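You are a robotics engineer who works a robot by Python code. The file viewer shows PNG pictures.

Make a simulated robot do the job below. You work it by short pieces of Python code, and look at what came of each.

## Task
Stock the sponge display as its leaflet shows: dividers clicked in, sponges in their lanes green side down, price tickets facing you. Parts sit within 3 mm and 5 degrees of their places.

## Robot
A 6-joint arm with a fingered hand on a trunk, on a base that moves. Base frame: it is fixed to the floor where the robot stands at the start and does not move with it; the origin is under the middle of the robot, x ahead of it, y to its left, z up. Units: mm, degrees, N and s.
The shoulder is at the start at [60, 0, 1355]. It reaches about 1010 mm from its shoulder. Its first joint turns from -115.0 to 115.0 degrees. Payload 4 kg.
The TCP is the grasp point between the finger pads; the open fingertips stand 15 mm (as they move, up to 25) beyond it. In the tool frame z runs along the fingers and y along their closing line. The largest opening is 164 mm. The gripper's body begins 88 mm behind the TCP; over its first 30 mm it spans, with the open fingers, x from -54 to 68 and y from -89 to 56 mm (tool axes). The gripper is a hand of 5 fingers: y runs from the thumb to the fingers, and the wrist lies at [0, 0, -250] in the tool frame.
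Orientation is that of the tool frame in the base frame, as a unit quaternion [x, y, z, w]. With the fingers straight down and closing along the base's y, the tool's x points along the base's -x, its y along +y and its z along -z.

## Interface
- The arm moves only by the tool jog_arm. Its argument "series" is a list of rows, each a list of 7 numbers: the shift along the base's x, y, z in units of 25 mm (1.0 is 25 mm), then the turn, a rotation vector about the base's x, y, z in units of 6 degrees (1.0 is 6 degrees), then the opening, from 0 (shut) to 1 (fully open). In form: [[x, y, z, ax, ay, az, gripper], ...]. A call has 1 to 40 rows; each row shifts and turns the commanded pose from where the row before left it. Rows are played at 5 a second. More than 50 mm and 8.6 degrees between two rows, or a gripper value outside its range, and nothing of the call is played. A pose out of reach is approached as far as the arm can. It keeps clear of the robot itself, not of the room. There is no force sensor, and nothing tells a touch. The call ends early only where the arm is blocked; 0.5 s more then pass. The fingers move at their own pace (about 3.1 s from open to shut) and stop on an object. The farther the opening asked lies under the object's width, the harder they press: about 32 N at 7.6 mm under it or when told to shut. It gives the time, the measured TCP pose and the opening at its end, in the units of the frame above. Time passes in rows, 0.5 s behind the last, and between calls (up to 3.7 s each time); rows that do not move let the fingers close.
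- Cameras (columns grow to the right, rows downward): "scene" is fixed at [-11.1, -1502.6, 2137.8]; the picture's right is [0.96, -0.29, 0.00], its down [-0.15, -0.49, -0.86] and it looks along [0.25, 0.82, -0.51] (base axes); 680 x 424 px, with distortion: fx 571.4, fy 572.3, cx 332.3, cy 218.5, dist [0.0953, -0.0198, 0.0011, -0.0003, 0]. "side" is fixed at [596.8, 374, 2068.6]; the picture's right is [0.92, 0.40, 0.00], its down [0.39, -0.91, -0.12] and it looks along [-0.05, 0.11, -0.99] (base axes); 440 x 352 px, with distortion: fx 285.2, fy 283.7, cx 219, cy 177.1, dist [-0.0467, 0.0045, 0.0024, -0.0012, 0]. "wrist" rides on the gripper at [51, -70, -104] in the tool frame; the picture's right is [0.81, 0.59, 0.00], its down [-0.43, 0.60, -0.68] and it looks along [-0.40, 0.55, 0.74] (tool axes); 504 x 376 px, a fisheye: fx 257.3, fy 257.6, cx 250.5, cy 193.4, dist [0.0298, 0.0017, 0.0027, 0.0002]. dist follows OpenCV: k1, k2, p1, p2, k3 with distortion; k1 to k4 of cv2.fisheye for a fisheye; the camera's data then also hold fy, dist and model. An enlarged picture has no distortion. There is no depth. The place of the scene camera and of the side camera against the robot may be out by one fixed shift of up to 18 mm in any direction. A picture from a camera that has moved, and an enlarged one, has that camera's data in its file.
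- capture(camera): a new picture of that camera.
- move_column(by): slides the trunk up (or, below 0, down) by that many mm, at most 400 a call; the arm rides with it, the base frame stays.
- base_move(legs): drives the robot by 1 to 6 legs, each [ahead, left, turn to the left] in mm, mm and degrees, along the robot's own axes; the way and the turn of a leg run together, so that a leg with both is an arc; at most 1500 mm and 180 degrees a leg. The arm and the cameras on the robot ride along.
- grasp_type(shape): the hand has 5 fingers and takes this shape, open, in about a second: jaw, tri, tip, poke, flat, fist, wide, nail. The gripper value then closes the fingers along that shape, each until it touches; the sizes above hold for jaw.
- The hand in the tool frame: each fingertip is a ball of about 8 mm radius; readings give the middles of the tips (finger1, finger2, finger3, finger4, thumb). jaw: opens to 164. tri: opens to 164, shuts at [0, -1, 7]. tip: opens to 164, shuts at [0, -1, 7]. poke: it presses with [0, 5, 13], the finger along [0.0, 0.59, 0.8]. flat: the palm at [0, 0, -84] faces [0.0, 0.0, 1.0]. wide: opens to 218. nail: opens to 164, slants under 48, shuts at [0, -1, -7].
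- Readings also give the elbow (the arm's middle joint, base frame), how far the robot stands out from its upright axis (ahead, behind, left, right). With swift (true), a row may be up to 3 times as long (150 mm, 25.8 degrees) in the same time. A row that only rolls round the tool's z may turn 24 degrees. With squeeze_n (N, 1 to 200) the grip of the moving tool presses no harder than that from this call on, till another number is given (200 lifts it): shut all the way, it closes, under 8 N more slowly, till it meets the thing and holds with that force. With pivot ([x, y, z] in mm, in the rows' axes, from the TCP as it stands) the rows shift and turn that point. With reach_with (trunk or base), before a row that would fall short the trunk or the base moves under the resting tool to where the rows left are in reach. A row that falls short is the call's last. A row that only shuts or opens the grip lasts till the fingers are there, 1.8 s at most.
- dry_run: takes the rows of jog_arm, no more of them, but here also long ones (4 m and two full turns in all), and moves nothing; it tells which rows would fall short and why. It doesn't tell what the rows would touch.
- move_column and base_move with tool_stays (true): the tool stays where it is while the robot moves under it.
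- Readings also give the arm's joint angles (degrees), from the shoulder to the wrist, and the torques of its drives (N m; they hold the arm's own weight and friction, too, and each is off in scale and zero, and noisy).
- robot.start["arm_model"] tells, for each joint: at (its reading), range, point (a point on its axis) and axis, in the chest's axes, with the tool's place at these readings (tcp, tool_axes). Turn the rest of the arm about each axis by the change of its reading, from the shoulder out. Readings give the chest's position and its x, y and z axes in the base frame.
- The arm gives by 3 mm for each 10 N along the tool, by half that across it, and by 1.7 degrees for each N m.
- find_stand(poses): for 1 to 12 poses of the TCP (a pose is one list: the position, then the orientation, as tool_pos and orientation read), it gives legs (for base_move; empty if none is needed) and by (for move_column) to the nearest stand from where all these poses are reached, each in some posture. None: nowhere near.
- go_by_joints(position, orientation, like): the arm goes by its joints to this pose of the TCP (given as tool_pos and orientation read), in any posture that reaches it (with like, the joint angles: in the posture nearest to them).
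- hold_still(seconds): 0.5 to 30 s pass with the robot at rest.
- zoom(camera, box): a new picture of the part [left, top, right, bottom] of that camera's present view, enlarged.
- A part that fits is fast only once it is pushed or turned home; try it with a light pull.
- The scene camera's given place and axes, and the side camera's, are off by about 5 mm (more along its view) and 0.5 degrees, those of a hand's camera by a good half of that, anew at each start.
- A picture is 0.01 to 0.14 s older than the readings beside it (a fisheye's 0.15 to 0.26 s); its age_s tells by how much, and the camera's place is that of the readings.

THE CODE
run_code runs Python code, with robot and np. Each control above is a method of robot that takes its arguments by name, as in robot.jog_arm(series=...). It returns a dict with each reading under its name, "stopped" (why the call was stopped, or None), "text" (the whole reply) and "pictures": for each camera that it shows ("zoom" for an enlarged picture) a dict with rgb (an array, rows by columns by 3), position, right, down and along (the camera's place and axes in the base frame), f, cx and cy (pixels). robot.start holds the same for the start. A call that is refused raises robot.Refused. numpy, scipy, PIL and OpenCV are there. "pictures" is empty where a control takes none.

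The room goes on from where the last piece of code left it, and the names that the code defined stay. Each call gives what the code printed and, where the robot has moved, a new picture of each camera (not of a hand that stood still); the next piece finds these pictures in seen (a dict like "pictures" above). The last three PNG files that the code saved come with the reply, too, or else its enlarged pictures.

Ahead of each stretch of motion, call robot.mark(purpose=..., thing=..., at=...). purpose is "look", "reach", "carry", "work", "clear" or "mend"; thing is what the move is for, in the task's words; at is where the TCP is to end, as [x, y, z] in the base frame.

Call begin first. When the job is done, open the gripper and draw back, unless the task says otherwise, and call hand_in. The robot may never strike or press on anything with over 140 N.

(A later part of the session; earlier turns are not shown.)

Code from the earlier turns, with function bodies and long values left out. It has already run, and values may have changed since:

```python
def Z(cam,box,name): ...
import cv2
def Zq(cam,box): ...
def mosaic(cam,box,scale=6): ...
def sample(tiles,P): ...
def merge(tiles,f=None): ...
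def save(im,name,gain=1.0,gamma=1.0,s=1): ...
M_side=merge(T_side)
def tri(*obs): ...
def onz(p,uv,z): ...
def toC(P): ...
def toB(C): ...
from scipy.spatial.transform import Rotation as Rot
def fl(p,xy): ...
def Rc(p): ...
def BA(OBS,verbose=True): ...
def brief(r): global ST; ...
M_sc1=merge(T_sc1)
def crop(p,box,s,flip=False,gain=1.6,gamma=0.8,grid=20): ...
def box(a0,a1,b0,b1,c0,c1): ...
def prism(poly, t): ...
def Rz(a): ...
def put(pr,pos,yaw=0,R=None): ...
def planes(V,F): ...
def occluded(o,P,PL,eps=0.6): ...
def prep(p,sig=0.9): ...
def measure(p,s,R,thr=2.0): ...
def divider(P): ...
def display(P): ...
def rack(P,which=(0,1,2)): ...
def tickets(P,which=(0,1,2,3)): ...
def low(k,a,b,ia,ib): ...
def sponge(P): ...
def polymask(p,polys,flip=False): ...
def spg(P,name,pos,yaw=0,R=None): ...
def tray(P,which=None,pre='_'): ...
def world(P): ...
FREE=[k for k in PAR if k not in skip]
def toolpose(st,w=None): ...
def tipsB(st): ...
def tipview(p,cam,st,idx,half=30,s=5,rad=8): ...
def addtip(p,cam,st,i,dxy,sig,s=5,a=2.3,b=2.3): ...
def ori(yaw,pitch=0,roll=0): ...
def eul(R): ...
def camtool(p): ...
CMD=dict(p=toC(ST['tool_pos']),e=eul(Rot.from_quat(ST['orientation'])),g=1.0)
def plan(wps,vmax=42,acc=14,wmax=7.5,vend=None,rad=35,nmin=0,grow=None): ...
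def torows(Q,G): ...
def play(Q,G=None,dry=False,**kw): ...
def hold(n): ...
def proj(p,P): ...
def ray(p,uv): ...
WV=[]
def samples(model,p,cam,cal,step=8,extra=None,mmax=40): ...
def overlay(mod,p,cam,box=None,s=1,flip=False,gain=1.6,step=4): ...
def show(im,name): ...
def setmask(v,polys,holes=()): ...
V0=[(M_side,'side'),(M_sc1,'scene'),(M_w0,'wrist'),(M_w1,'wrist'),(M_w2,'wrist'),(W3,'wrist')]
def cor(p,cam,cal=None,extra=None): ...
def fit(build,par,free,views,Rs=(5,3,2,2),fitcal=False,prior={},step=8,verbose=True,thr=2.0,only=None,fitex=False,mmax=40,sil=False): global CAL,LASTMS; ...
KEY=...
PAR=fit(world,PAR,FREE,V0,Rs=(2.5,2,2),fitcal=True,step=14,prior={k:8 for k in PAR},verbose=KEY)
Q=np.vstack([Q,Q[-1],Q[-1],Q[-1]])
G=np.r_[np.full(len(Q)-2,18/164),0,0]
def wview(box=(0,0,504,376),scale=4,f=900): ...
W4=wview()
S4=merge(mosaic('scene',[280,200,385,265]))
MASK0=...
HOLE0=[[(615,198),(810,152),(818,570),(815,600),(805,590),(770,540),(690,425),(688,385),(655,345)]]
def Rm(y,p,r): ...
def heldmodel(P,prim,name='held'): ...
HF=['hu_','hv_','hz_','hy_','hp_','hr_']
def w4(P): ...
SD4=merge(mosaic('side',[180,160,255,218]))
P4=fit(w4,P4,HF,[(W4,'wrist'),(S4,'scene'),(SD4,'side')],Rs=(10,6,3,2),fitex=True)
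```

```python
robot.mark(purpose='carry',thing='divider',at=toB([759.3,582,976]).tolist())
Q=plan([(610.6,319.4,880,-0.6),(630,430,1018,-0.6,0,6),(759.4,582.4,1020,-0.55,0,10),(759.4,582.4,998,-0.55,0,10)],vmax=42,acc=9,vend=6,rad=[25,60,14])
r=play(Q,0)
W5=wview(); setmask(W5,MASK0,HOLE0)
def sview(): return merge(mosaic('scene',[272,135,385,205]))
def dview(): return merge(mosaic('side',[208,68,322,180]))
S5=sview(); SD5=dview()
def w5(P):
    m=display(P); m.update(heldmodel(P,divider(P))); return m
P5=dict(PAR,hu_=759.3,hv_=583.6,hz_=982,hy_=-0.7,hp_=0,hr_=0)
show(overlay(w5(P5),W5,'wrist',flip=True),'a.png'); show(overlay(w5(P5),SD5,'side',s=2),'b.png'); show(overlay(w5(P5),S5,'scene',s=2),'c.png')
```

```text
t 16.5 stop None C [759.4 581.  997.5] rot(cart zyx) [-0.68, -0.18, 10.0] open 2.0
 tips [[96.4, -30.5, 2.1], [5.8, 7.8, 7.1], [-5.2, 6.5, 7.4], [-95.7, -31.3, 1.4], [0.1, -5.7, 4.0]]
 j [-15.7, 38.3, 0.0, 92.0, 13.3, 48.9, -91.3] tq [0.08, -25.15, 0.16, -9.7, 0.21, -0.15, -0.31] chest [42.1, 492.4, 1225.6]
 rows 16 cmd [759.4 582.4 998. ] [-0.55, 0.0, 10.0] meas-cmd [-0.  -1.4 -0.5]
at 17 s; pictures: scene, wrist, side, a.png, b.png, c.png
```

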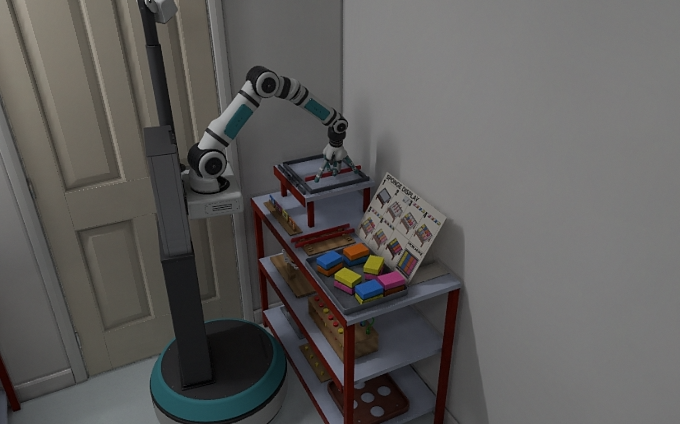

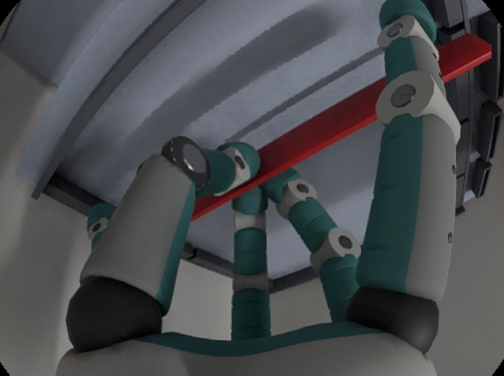

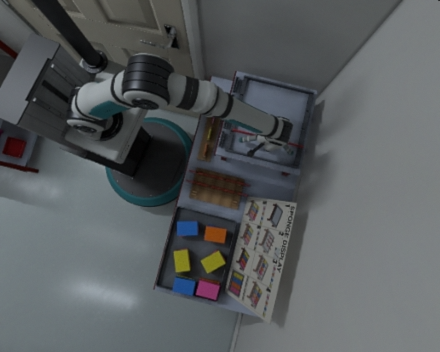

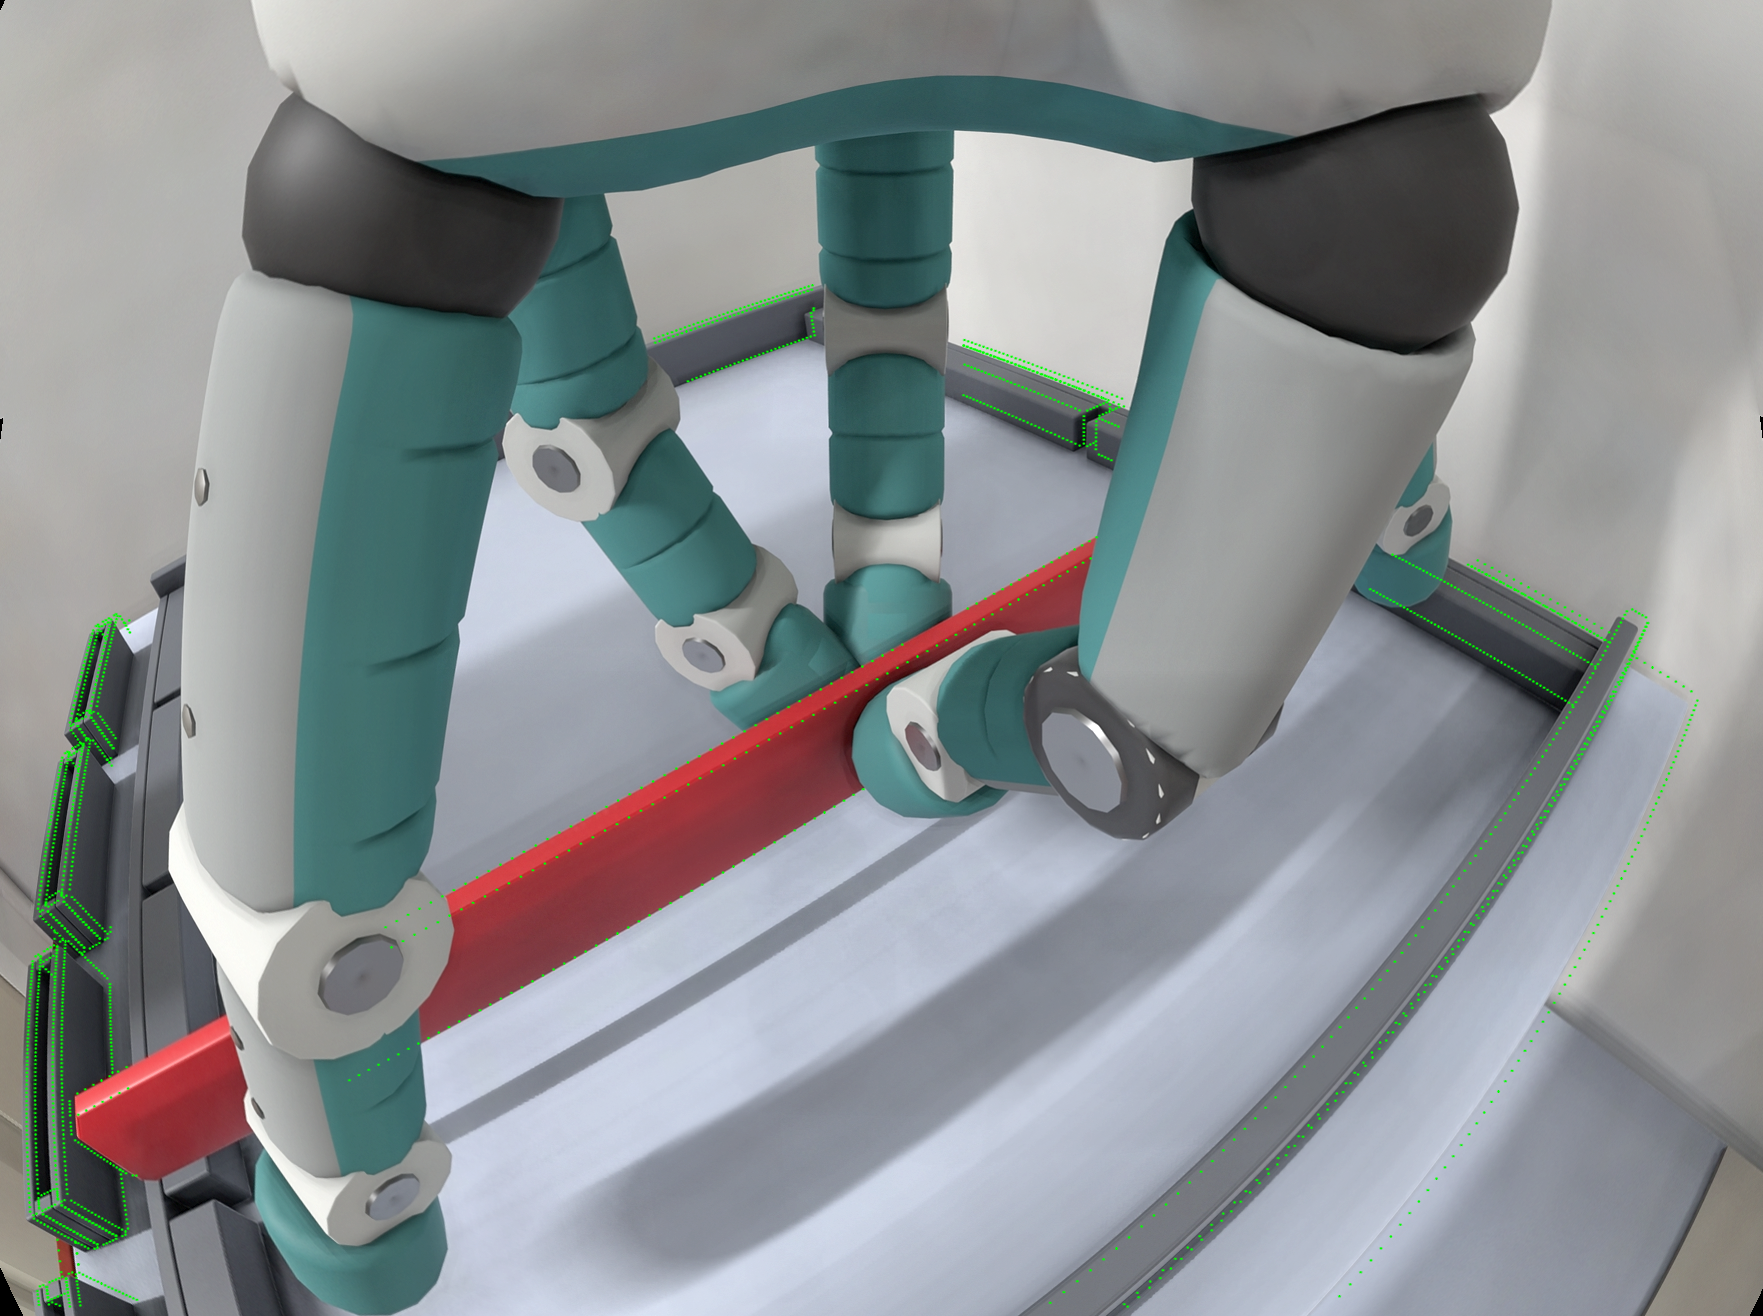

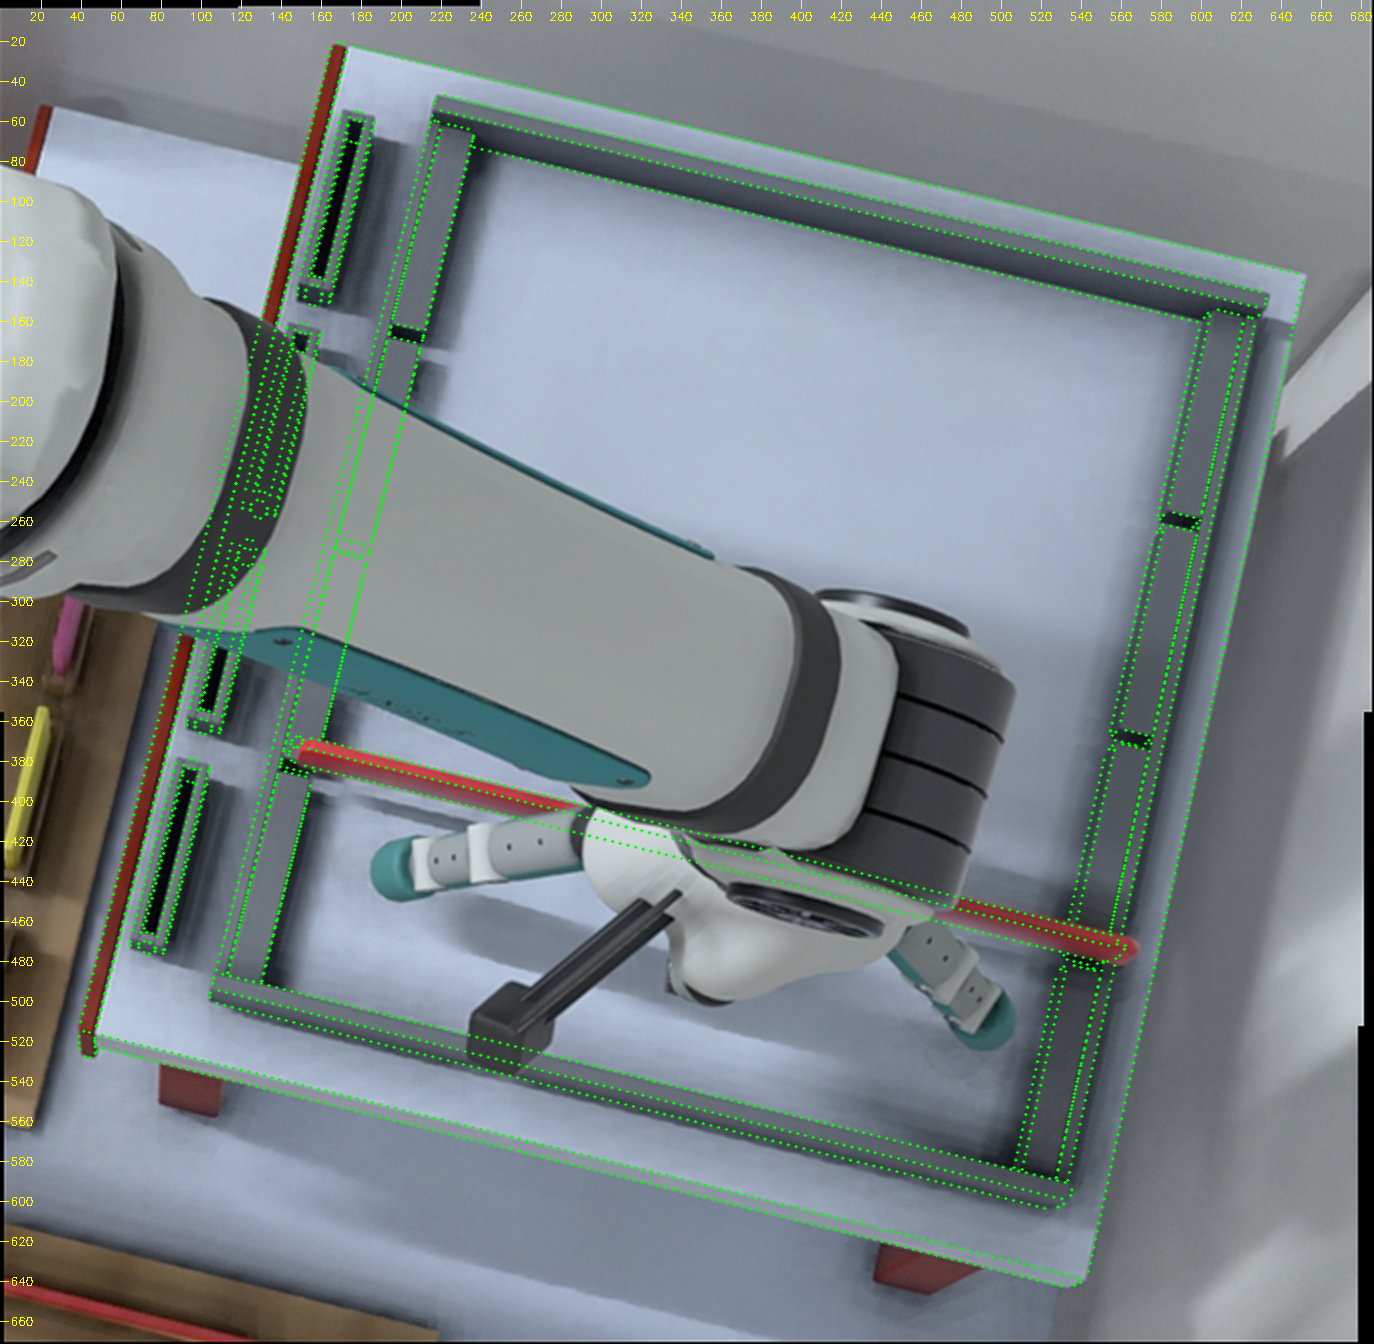

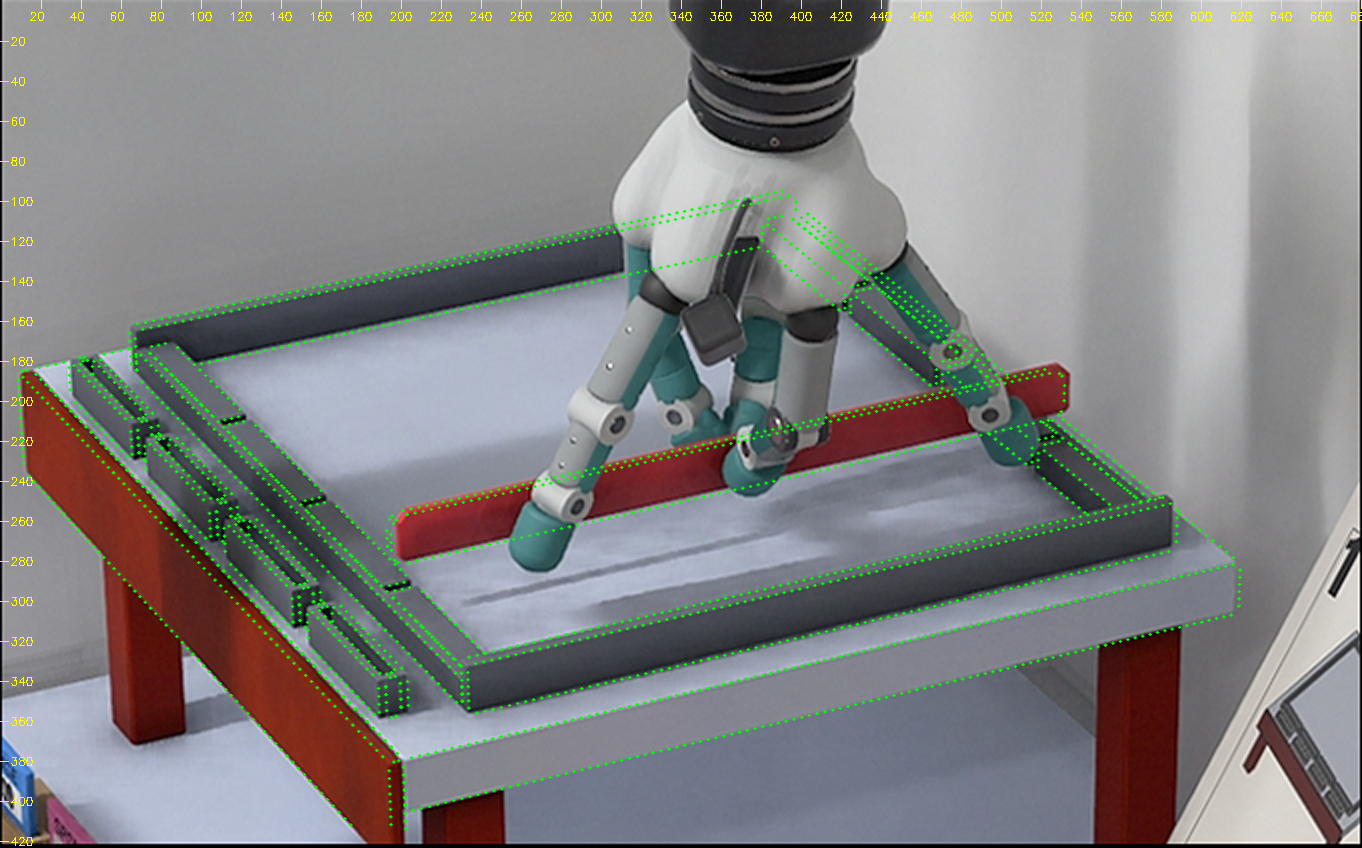

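```python
def samples(model,p,cam,cal,step=8,extra=None,mmax=40):
    q=cor(p,cam,cal,extra); o=q['position']; names=list(model); use=p.get('use',lambda n:True); edge=p.get('edge',lambda n:True)
    PL={n:planes(*model[n]) for n in names if use(n)}
    off=np.cumsum([0]+[len(model[n][0]) for n in names]); VV=np.vstack([model[n][0] for n in names]); S=[]
    for k,n in enumerate(names):
        if n.startswith('_') or not use(n) or not edge(n): continue
        V,F=model[n]; N,D=PL[n]; front=N@o>D; E={}
        for fi,f in enumerate(F):
            for a,b in zip(f,f[1:]+f[:1]): E.setdefault((min(a,b),max(a,b)),[]).append(fi)
        uv,z=proj(q,V)
        for (a,b),fs in E.items():
            if not front[fs].any() or min(z[a],z[b])<5: continue
            L=np.linalg.norm(uv[a]-uv[b])
            if L<3 or L>20000: continue
            held=n.startswith('held'); m=int(np.clip(L/(step if not held else min(step,p.get('hstep',4))),2,mmax if not held else 120))
            for t in (np.arange(m)+1)/(m+1): S.append((off[k]+a,off[k]+b,t,k,0 if front[fs].all() else 1,held))
    S=np.array(S); ia=S[:,0].astype(int); ib=S[:,1].astype(int); t=S[:,2]
    P=VV[ia]*(1-t[:,None])+VV[ib]*t[:,None]; uv,_=proj(q,P); h,w=p['rgb'].shape[:2]
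    ok=(uv[:,0]>8)&(uv[:,0]<w-9)&(uv[:,1]>8)&(uv[:,1]<h-9); ok[ok]&=~occluded(o,P[ok],list(PL.values()))
    if 'gate' in p:
        ui=np.clip(uv.round().astype(int),0,[w-1,h-1]); ok&=(S[:,5]==0)|(p['gate'][ui[:,1],ui[:,0]]>0)
    e=proj(q,P+(VV[ib]-VV[ia])*1e-3)[0]-uv; e/=np.linalg.norm(e,axis=1)[:,None]
    return dict(ia=ia[ok],ib=ib[ok],t=t[ok],k=S[ok,3].astype(int),sil=S[ok,4],uv=uv[ok],e=e[ok],n=e[ok][:,::-1]*[1,-1])
HUE={'red':(178,9),'orange':(13,7),'yellow':(30,9),'blue':(106,9),'pink':(161,11)}
def colmask(p,col,smin=110):
    h=cv2.cvtColor(p['rgb'],cv2.COLOR_RGB2HSV).astype(int); c,w=HUE[col]
    return ((np.abs((h[...,0]-c+90)%180-90)<=w)&(h[...,1]>smin)&(h[...,2]>15)).astype(np.uint8)
def gate(p,col,d=9): p['gate']=cv2.dilate(colmask(p,col),np.ones((d,d),np.uint8))
def tealmask(p,d=9):
    h=cv2.cvtColor(p['rgb'],cv2.COLOR_RGB2HSV).astype(int); m=((np.abs(h[...,0]-89)<9)&(h[...,1]>70)).astype(np.uint8)
    return cv2.dilate(cv2.morphologyEx(m,cv2.MORPH_OPEN,np.ones((5,5),np.uint8)),np.ones((d,d),np.uint8))
MASK0b=[[(245,0),(1555,0),(1530,110),(1525,250),(1485,330),(1445,450),(1458,560),(1410,615),(1350,598),(1290,720),(1205,800),(1150,848),(1085,835),(1045,800),(1000,808),(940,826),(870,803),(845,745),(862,695),(990,622),(1072,622),(1160,230),(1185,200),(1185,170),(960,138),(960,606),(860,660),(748,724),(705,698),(648,635),(578,525),(498,470),(472,620),(442,810),(435,880),(460,930),(428,1020),(432,1130),(458,1160),(450,1316),(262,1316),(238,1100),(212,970),(163,860),(175,600),(225,280),(238,200),(275,100)]]
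setmask(W5,MASK0b,HOLE0); W5['hstep']=W4['hstep']=12
def hp(P,s): return (P['hu'+s],P['hv'+s],P['hz'+s]),Rm(P['hy'+s],P['hp'+s],P['hr'+s])
def HFs(s): return [k+s for k in('hu','hv','hz','hy','hp','hr')]
def world5(P):
    m=world(P)
    for s in('_4','_5'): pos,R=hp(P,s); m['held'+s]=put(divider(P),pos,R=R)
    return m
PAR.update(zip(HFs('_4'),[P4[k] for k in HF])); PAR.update(zip(HFs('_5'),[762,583.5,982,-0.6,0,0]))
for p,c in V0: p['use']=lambda n:not n.startswith('held')
for p in(W4,S4,SD4): p['use']=lambda n:n not in('div2','held_5'); gate(p,'red')
for p in(W5,S5,SD5): p['use']=lambda n:n not in('div2','held_4'); gate(p,'red')
for p in(S4,SD4,S5,SD5): p['edge']=lambda n:n.startswith('held'); p['mask']=tealmask(p)
V5=[(W5,'wrist'),(S5,'scene'),(SD5,'side')]
PAR=fit(world5,PAR,HFs('_5'),V5,Rs=(7,4,3),fitex=True)
V1=V0+[(W4,'wrist'),(S4,'scene'),(SD4,'side')]+V5
PAR=fit(world5,PAR,FREE+HFs('_4')+HFs('_5'),V1,Rs=(3,2,2),fitcal=True,step=14,prior={k:8 for k in PAR},verbose=KEY+tuple(HFs('_5')))
show(overlay(world5(PAR),W5,'wrist',flip=True),'a.png'); show(overlay(world5(PAR),SD5,'side',(100,330,600,520),s=3),'b.png'); show(overlay(world5(PAR),S5,'scene',(170,160,570,320),s=4),'c.png')
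```

```text
cost 195.0 n [1183, 172, 184] med px [0.64, 0.5, 0.19]
hu_5=762.82(0.18), hv_5=583.02(0.12), hz_5=983.17(0.15), hy_5=-0.58(0.07), hp_5=-0.06(0.08), hr_5=-0.58(0.24)
ex [array([-1.92,  1.49, -0.33, -0.09, -0.17,  0.06])]
cost 1041.9 n [2150, 1687, 1150, 1778, 1232, 496, 585, 151, 128, 861, 164, 179] med px [0.29, 0.45, 0.35, 0.35, 0.33, 0.37, 0.47, 1.0, 0.59, 0.49, 0.46, 0.23]
du=758.96(0.53), dv=662.32(0.69), dz=961.13(0.67), dyaw=-0.62(0.06), dw=181.25(0.29), L=145.43(0.23), Lm=141.47(0.22), Li=129.92(0.20), Wi=155.41(0.26), sw=4.97(0.26), pitch=78.58(0.14), vu2=610.50(0.36), vv2=317.96(0.40), vy2=-0.63(0.07), vL=140.07(0.22), vt=3.64(0.04), vz=808.71(0.78), vh=19.54(0.11), ra=110.28(0.18), rb=70.06(0.12), cz=801.25(0.84), sL=42.08(0.08), sW=28.57(0.06), sh=29.21(0.10), sz=805.43(0.78), hu_5=762.48(0.51), hv_5=583.02(0.59), hz_5=983.92(0.67), hy_5=-0.53(0.09), hp_5=-0.05(0.09), hr_5=-0.94(0.35)
ex [array([ 2.65, -5.06, -2.18, -0.09, -0.03,  0.17]), array([ 0.06,  0.15,  0.42, -0.03, -0.02,  0.06]), array([ 0.17,  0.58, -0.66, -0.04, -0.11,  0.05]), array([ 0.24, -1.27,  0.56, -0.01,  0.1 ,  0.03]), array([ 0.77, -0.23,  0.53,  0.08,  0.08,  0.01]), array([-1.72,  1.26, -0.54, -0.06, -0.14,  0.03])]
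{'side': array([ 5.07,  7.39, -7.76,  0.2 ,  0.56,  0.55]), 'scene': array([-9.76,  4.72,  4.76,  0.43,  0.42,  0.59]), 'wrist': array([-1.29,  3.58,  4.72, -0.26, -0.07,  0.57]), 'shift': array([-20.13,  -7.72, -14.27]), 'f': array([-0.27,  0.09,  0.14])} [2.48 2.49 4.3  0.05 0.06 0.06 2.35 2.59 4.94 0.04 0.05 0.04 0.3  0.53 0.71 0.06 0.07 0.07 2.4  2.77 3.4  0.33 0.22 0.08]
tips [array([-0.98,  1.9 ]), array([1.79, 0.95]), array([1.12, 1.08]), array([-0.72,  0.33]), array([ 1.39, -0.9 ]), array([ 1.11, -0.81]), array([0.04, 1.1 ]), array([-2.35,  1.57]), array([-2.02, -1.13]), array([ 0.68, -2.64]), array([ 0.19, -0.38]), array([3.8 , 1.88]), array([-5.53, -3.56])]
at 17 s; pictures: a.png, b.png, c.png
```

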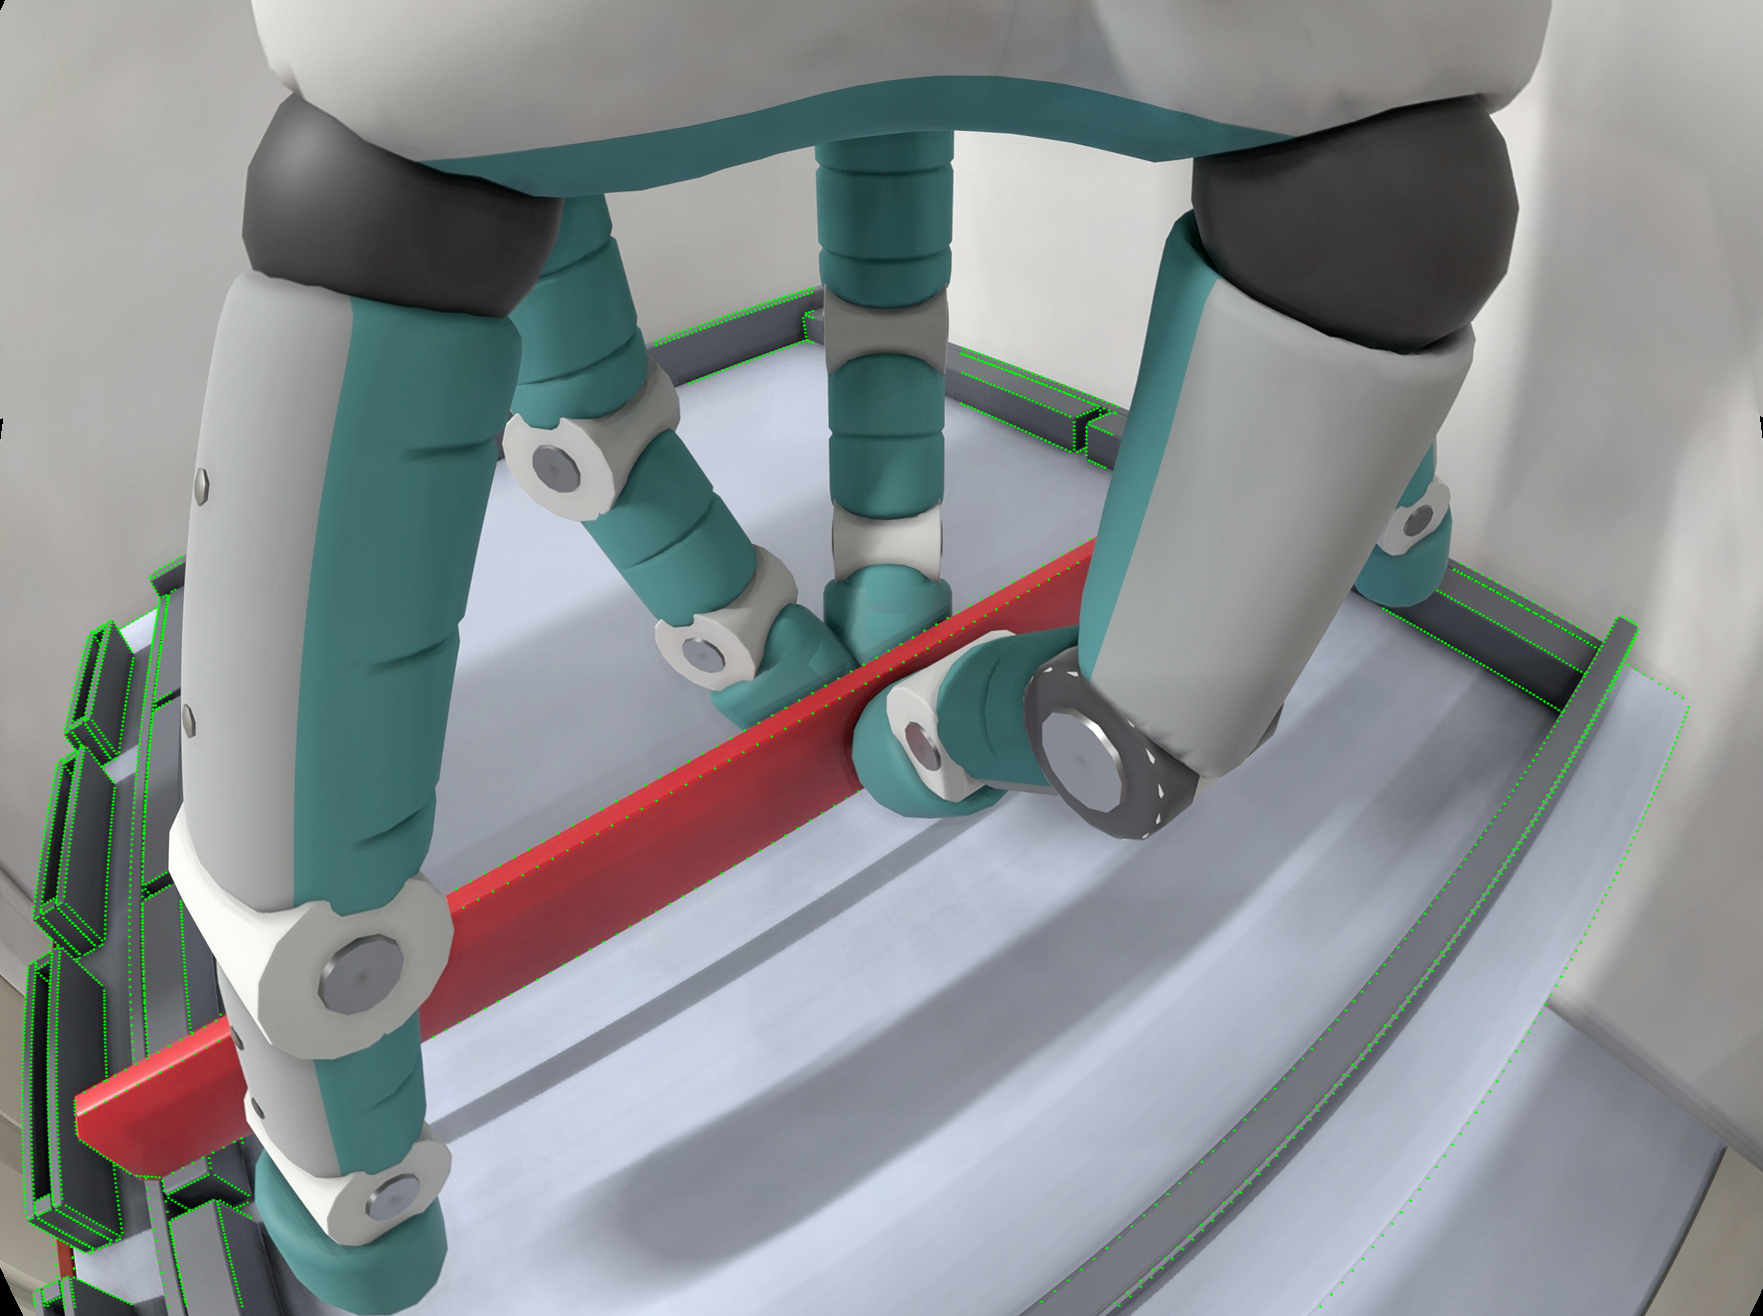

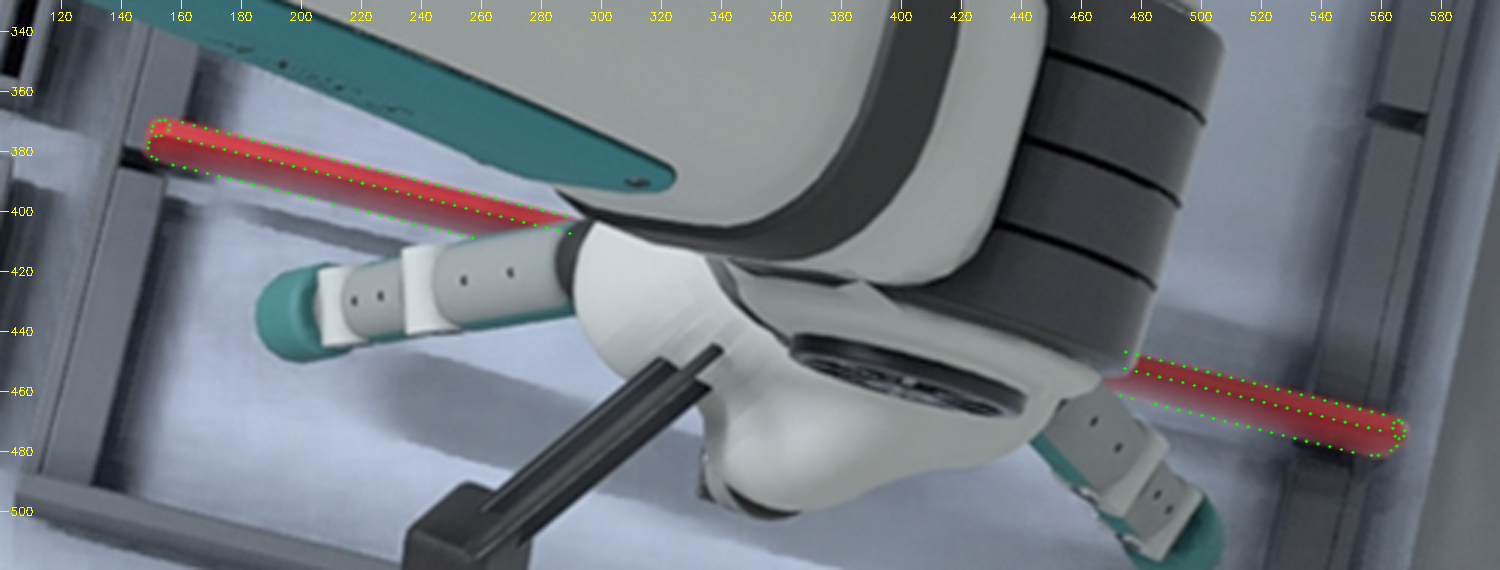

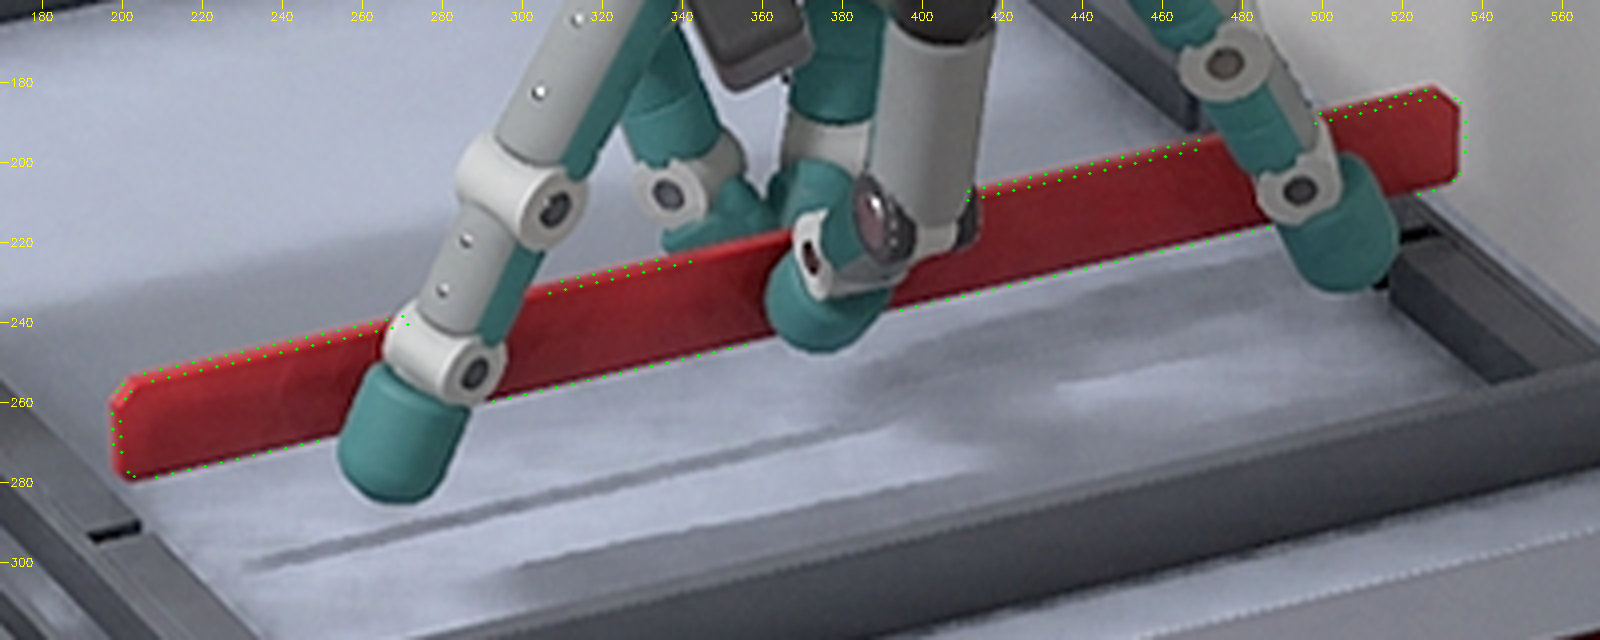

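```python
def regrid(src,dst):
    h,w=dst['rgb'].shape[:2]; U,V=np.meshgrid(np.arange(w),np.arange(h))
    P=dst['position']+1000*(dst['along']+((U-dst['cx'])/dst['f'])[...,None]*dst['right']+((V-dst['cy'])/dst['f'])[...,None]*dst['down'])
    return sample([src],P)
def shiftof(a,b,box):
    l,t,r,bb=box; A=cv2.cvtColor(np.float32(a[t:bb,l:r]),cv2.COLOR_RGB2GRAY); B=cv2.cvtColor(np.float32(b[t:bb,l:r]),cv2.COLOR_RGB2GRAY)
    w=np.eye(2,3,dtype=np.float32); cv2.findTransformECC(A,B,w,cv2.MOTION_TRANSLATION,(3,100,1e-6),None,3); return np.round(w[:,2],2).tolist()
a=regrid(M_sc1,S5)
print([shiftof(a,S5['rgb'],b) for b in[(10,150,120,260),(140,300,260,410),(540,260,630,330)]])
a=regrid(M_side,SD5)
print([shiftof(a,SD5['rgb'],b) for b in[(140,15,260,150),(560,130,660,280),(30,400,130,560),(470,560,570,650)]])
show(overlay(world5(PAR),M_sc1,'scene',(160,170,800,530),s=2),'a.png')
m=LASTMS[1]; r=((m['uv']-m['m'])*m['n']).sum(1)
for k in np.unique(m['k']):
    i=m['k']==k; N=m['n'][i]; d=np.linalg.solve(N.T@N+np.eye(2),N.T@np.clip(r[i],-2,2)); print(list(world5(PAR))[k],i.sum(),np.round(d,2).tolist(),end=' | ')
```

```text
[[-0.019999999552965164, 0.2800000011920929], [-0.20999999344348907, -0.30000001192092896], [-0.4099999964237213, 0.019999999552965164]]
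[[-0.09000000357627869, 0.23999999463558197], [0.03999999910593033, -0.03999999910593033], [0.15000000596046448, 0.23999999463558197], [-1.100000023841858, 0.47999998927116394]]
deck 103 [0.22, -0.23] | red 65 [-0.48, -0.63] | wall-1 88 [0.44, -0.48] | end-1 41 [0.27, 0.54] | rail-10 6 [0.16, -0.24] | rail-11 9 [-0.02, -0.11] | rail-12 7 [-0.29, 0.16] | rail-13 8 [-0.45, 0.2] | wall1 42 [0.54, 0.67] | end1 23 [0.09, -0.11] | rail10 7 [1.1, 0.2] | rail11 16 [1.21, 0.57] | rail12 14 [0.32, 0.46] | rail13 7 [0.05, -0.23] | hold0-1 18 [-0.72, 0.22] | hole0-1 7 [-0.46, 0.09] | hold01 9 [-0.62, -0.14] | hold1-1 20 [-0.59, -0.02] | hole1-1 6 [-0.02, -0.23] | hold11 11 [-0.5, 0.11] | hole11 5 [0.88, -0.2] | hold2-1 20 [-0.59, -0.17] | hole2-1 6 [-0.76, -0.08] | hold21 11 [-0.42, -0.05] | hole21 5 [0.96, -0.34] | hold3-1 17 [-0.08, -0.55] | hole3-1 6 [-0.14, -0.61] | hold31 13 [-0.12, -0.51] | div0 93 [0.25, -0.13] | div1 97 [0.36, -0.18] | div2 99 [0.26, -0.47] | rack 54 [-0.27, -0.31] | tboard 63 [-0.95, -0.18] | tick0 13 [-0.2, 0.3] | tick1 14 [-0.3, 0.34] | tick2 15 [0.15, -0.21] | tick3 15 [0.23, -0.44] | spA0 24 [-0.13, -0.01] | spA0g 29 [-0.12, -0.22] | spA1 39 [-0.08, -0.28] | spA1g 28 [-0.33, 0.37] | spB0 21 [-0.28, -0.05] | spB0g 26 [-0.19, -0.36] | spB1 42 [0.49, 0.26] | spB1g 30 [0.01, 0.73] | spC0 21 [-0.45, 0.24] | spC0g 22 [-0.55, -0.52] | spC1 45 [-0.3, -0.38] | spC1g 30 [-0.3, -0.09] | spD0 15 [0.15, 0.25] | spD0g 14 [0.83, -0.26] | spD1 39 [0.43, -0.04] | spD1g 28 [0.26, 0.21] | spE0 16 [-0.49, -0.56] | spE0g 9 [-0.67, -1.02] | spE1 47 [0.21, -0.93] | spE1g 34 [-0.17, -0.16] | spF0 11 [0.11, -0.35] | spF0g 7 [-0.11, -0.32] | spF1 37 [0.3, -0.34] | spF1g 20 [-0.28, 0.38] |
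at 17 s; pictures: a.png
```

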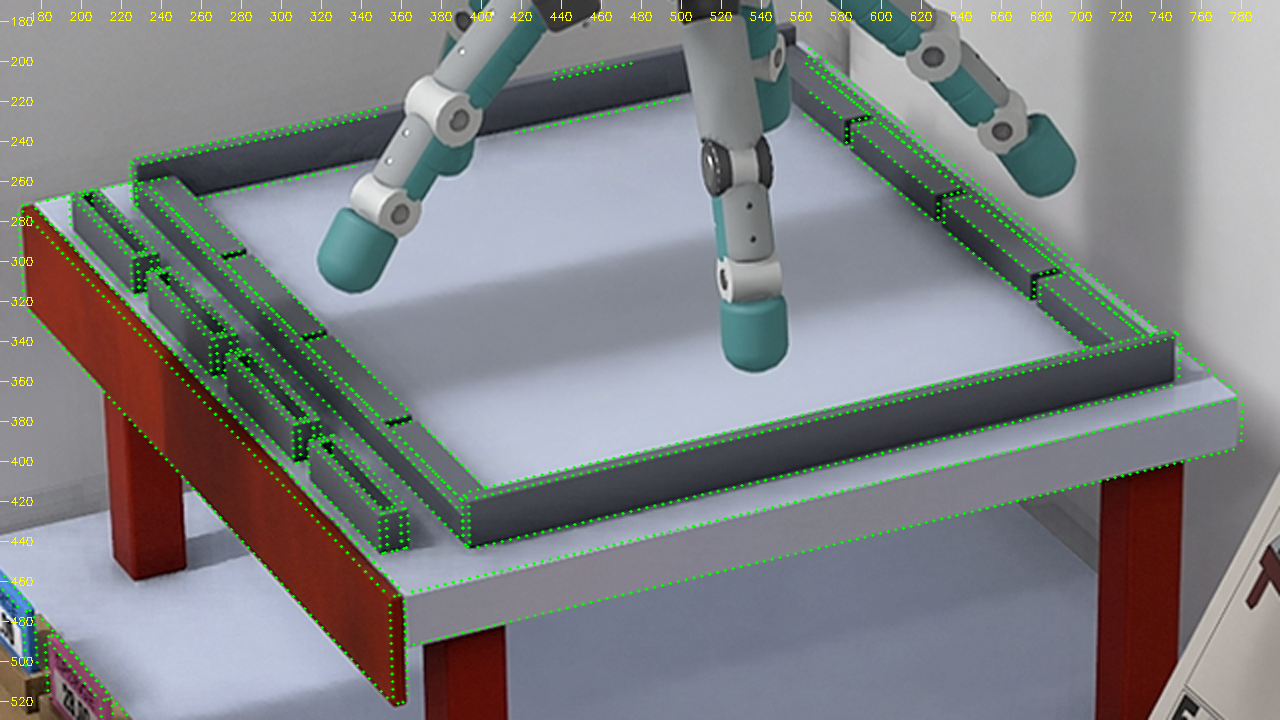

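```python
def affine(a,b,box):
    l,t,r,bb=box; A=cv2.cvtColor(np.float32(a[t:bb,l:r]),cv2.COLOR_RGB2GRAY); B=cv2.cvtColor(np.float32(b[t:bb,l:r]),cv2.COLOR_RGB2GRAY)
    w=np.eye(2,3,dtype=np.float32); cv2.findTransformECC(A,B,w,cv2.MOTION_TRANSLATION,(3,200,1e-7),None,3); return w[:,2]
for cam,c,(tw,th_) in(('scene',(400,235),(680/6,424/6)),('side',(262,250),(440/6,352/6)),('wrist',(250,200),(504/4,376/4))):
    base=Zq(cam,[c[0]-tw/2,c[1]-th_/2,c[0]+tw/2,c[1]+th_/2]); h,w=base['rgb'].shape[:2]; print(cam,base['rgb'].shape,base['f'],base['cx'],base['cy'])
    for dx,dy in((.33,0),(-.33,0),(0,.33),(0,-.33),(.2,.2),(.01,.01)):
        t=Zq(cam,[c[0]-tw/2+dx*tw,c[1]-th_/2+dy*th_,c[0]+tw/2+dx*tw,c[1]+th_/2+dy*th_]); a=regrid(t,base)
        s=affine(base['rgb'],a,(w//2-60,h//2-50,w//2+60,h//2+50))
        print('  ',dx,dy,t['rgb'].shape,t['f'],t['cx'],t['cy'],np.round(s.astype(float),2).tolist())
```

```text
scene (423, 680, 3) 3433.6 -65.3 112.6
   0.33 0 (423, 680, 3) 3437.6 -288.8 112.8 [0.22, -0.16]
   -0.33 0 (423, 680, 3) 3431.7 158.4 113.0 [0.28, -0.24]
   0 0.33 (423, 680, 3) 3433.6 -65.3 -26.7 [0.19, -0.17]
   0 -0.33 (423, 680, 3) 3429.7 -64.8 252.7 [0.09, -0.8]
   0.2 0.2 (423, 680, 3) 3433.6 -200.4 28.0 [0.17, -0.22]
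   0.01 0.01 (423, 680, 3) 3433.6 -72.2 108.7 [0.19, -0.34]
side (351, 440, 3) 1676.6 -35.3 -257.7
   0.33 0 (351, 440, 3) 1669.4 -177.5 -256.6 [0.11, -0.03]
   -0.33 0 (351, 440, 3) 1681.4 107.9 -258.4 [0.09, -0.05]
   0 0.33 (351, 440, 3) 1662.3 -33.6 -368.8 [0.14, -0.11]
   0 -0.33 (351, 440, 3) 1681.4 -35.4 -143.4 [0.08, 0.08]
   0.2 0.2 (351, 440, 3) 1664.7 -120.3 -324.8 [0.07, -0.05]
   0.01 0.01 (351, 440, 3) 1676.6 -39.5 -261.2 [-0.1, 0.03]
wrist (504, 504, 3) 996.8 253.8 224.8
   0.33 0 (504, 504, 3) 972.2 83.9 224.5 [0.12, 0.38]
   -0.33 0 (504, 504, 3) 970.3 423.6 224.8 [-0.24, -0.01]
   0 0.33 (504, 504, 3) 976.8 253.9 100.9 [0.26, 0.28]
   0 -0.33 (504, 504, 3) 986.2 254.0 350.3 [0.22, 0.36]
   0.2 0.2 (504, 504, 3) 976.8 149.7 148.3 [0.12, 0.19]
   0.01 0.01 (504, 504, 3) 996.8 248.4 221.2 [-0.02, -0.07]
at 17 s; pictures: 259_zoom.png, 260_zoom.png, 261_zoom.png
```

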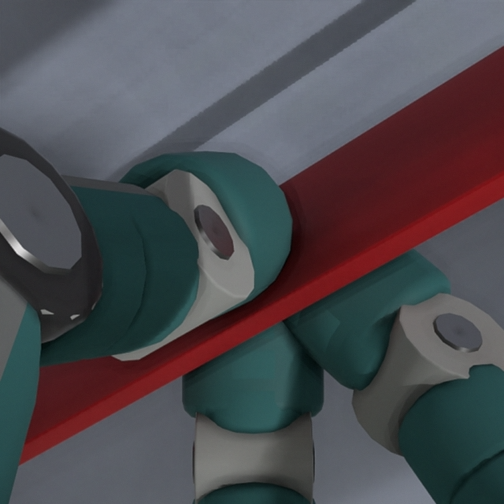

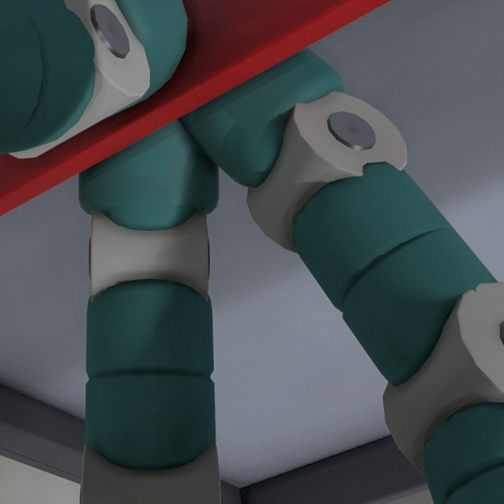

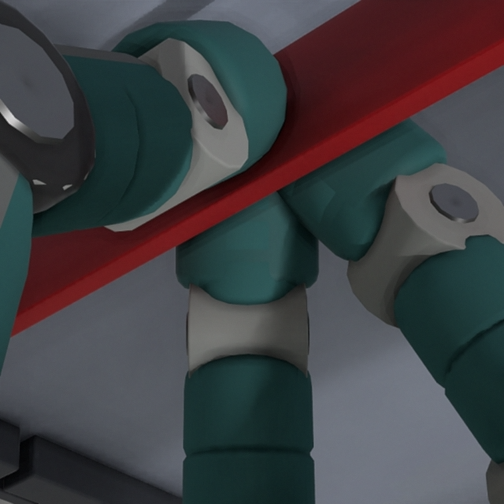

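```python
Q=plan([(755.2,583.0,992,-0.63,0,10.5),(755.2,583.0,989,-0.63,0,10.5)],vmax=6,acc=3,rad=2)
r=play(Q,0)
W6=wview(); setmask(W6,MASK0b,HOLE0); S6=sview(); SD6=dview()
def wh(P):
    m=display(P); pos,R=hp(P,'_'); m['held']=put(divider(P),pos,R=R); return m
def prepv(W,S,SD,col='red'):
    W['hstep']=12
    for p in(W,S,SD): gate(p,col)
    for p in(S,SD): p['edge']=lambda n:n.startswith('held'); p['mask']=tealmask(p)
    return [(W,'wrist'),(S,'scene'),(SD,'side')]
V6=prepv(W6,S6,SD6); S6['w']=0.5
P6=dict(PAR); P6.update(zip(HFs('_'),[758.3,583.7,975,-0.62,0,0]))
P6=fit(wh,P6,HFs('_'),V6,Rs=(8,4,3,2),fitex=True)
show(overlay(wh(P6),W6,'wrist',(20,950,420,1316),s=3,flip=True),'a.png')
show(np.hstack([crop(SD6,(120,355,190,410),10),crop(SD6,(510,450,580,505),10)]),'b.png')
```

```text
t 17.5 stop None C [753.9 581.6 988.3] rot(cart zyx) [-0.64, 0.23, 10.6] open 2.0
 tips [[96.4, -30.5, 2.1], [5.8, 7.8, 7.1], [-5.2, 6.5, 7.4], [-95.7, -31.3, 1.4], [0.1, -5.7, 4.0]]
 j [-15.6, 38.8, 0.0, 92.8, 14.3, 48.0, -92.4] tq [0.53, -25.23, 0.13, -9.23, 0.34, -0.14, -0.42] chest [42.2, 492.4, 1225.6]
 rows 4 cmd [755.2 583.  989. ] [-0.63, 0.0, 10.5] meas-cmd [-1.3 -1.4 -0.7]
cost 129.4 n [1104, 138, 173] med px [0.43, 1.06, 0.27]
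hu_=759.47(0.23), hv_=583.80(0.14), hz_=976.89(0.18), hy_=-0.35(0.08), hp_=0.65(0.10), hr_=0.96(0.25)
ex [array([-1.29,  1.82, -0.99, -0.28, -0.14,  0.28])]
at 18 s; pictures: scene, wrist, side, a.png, b.png
```

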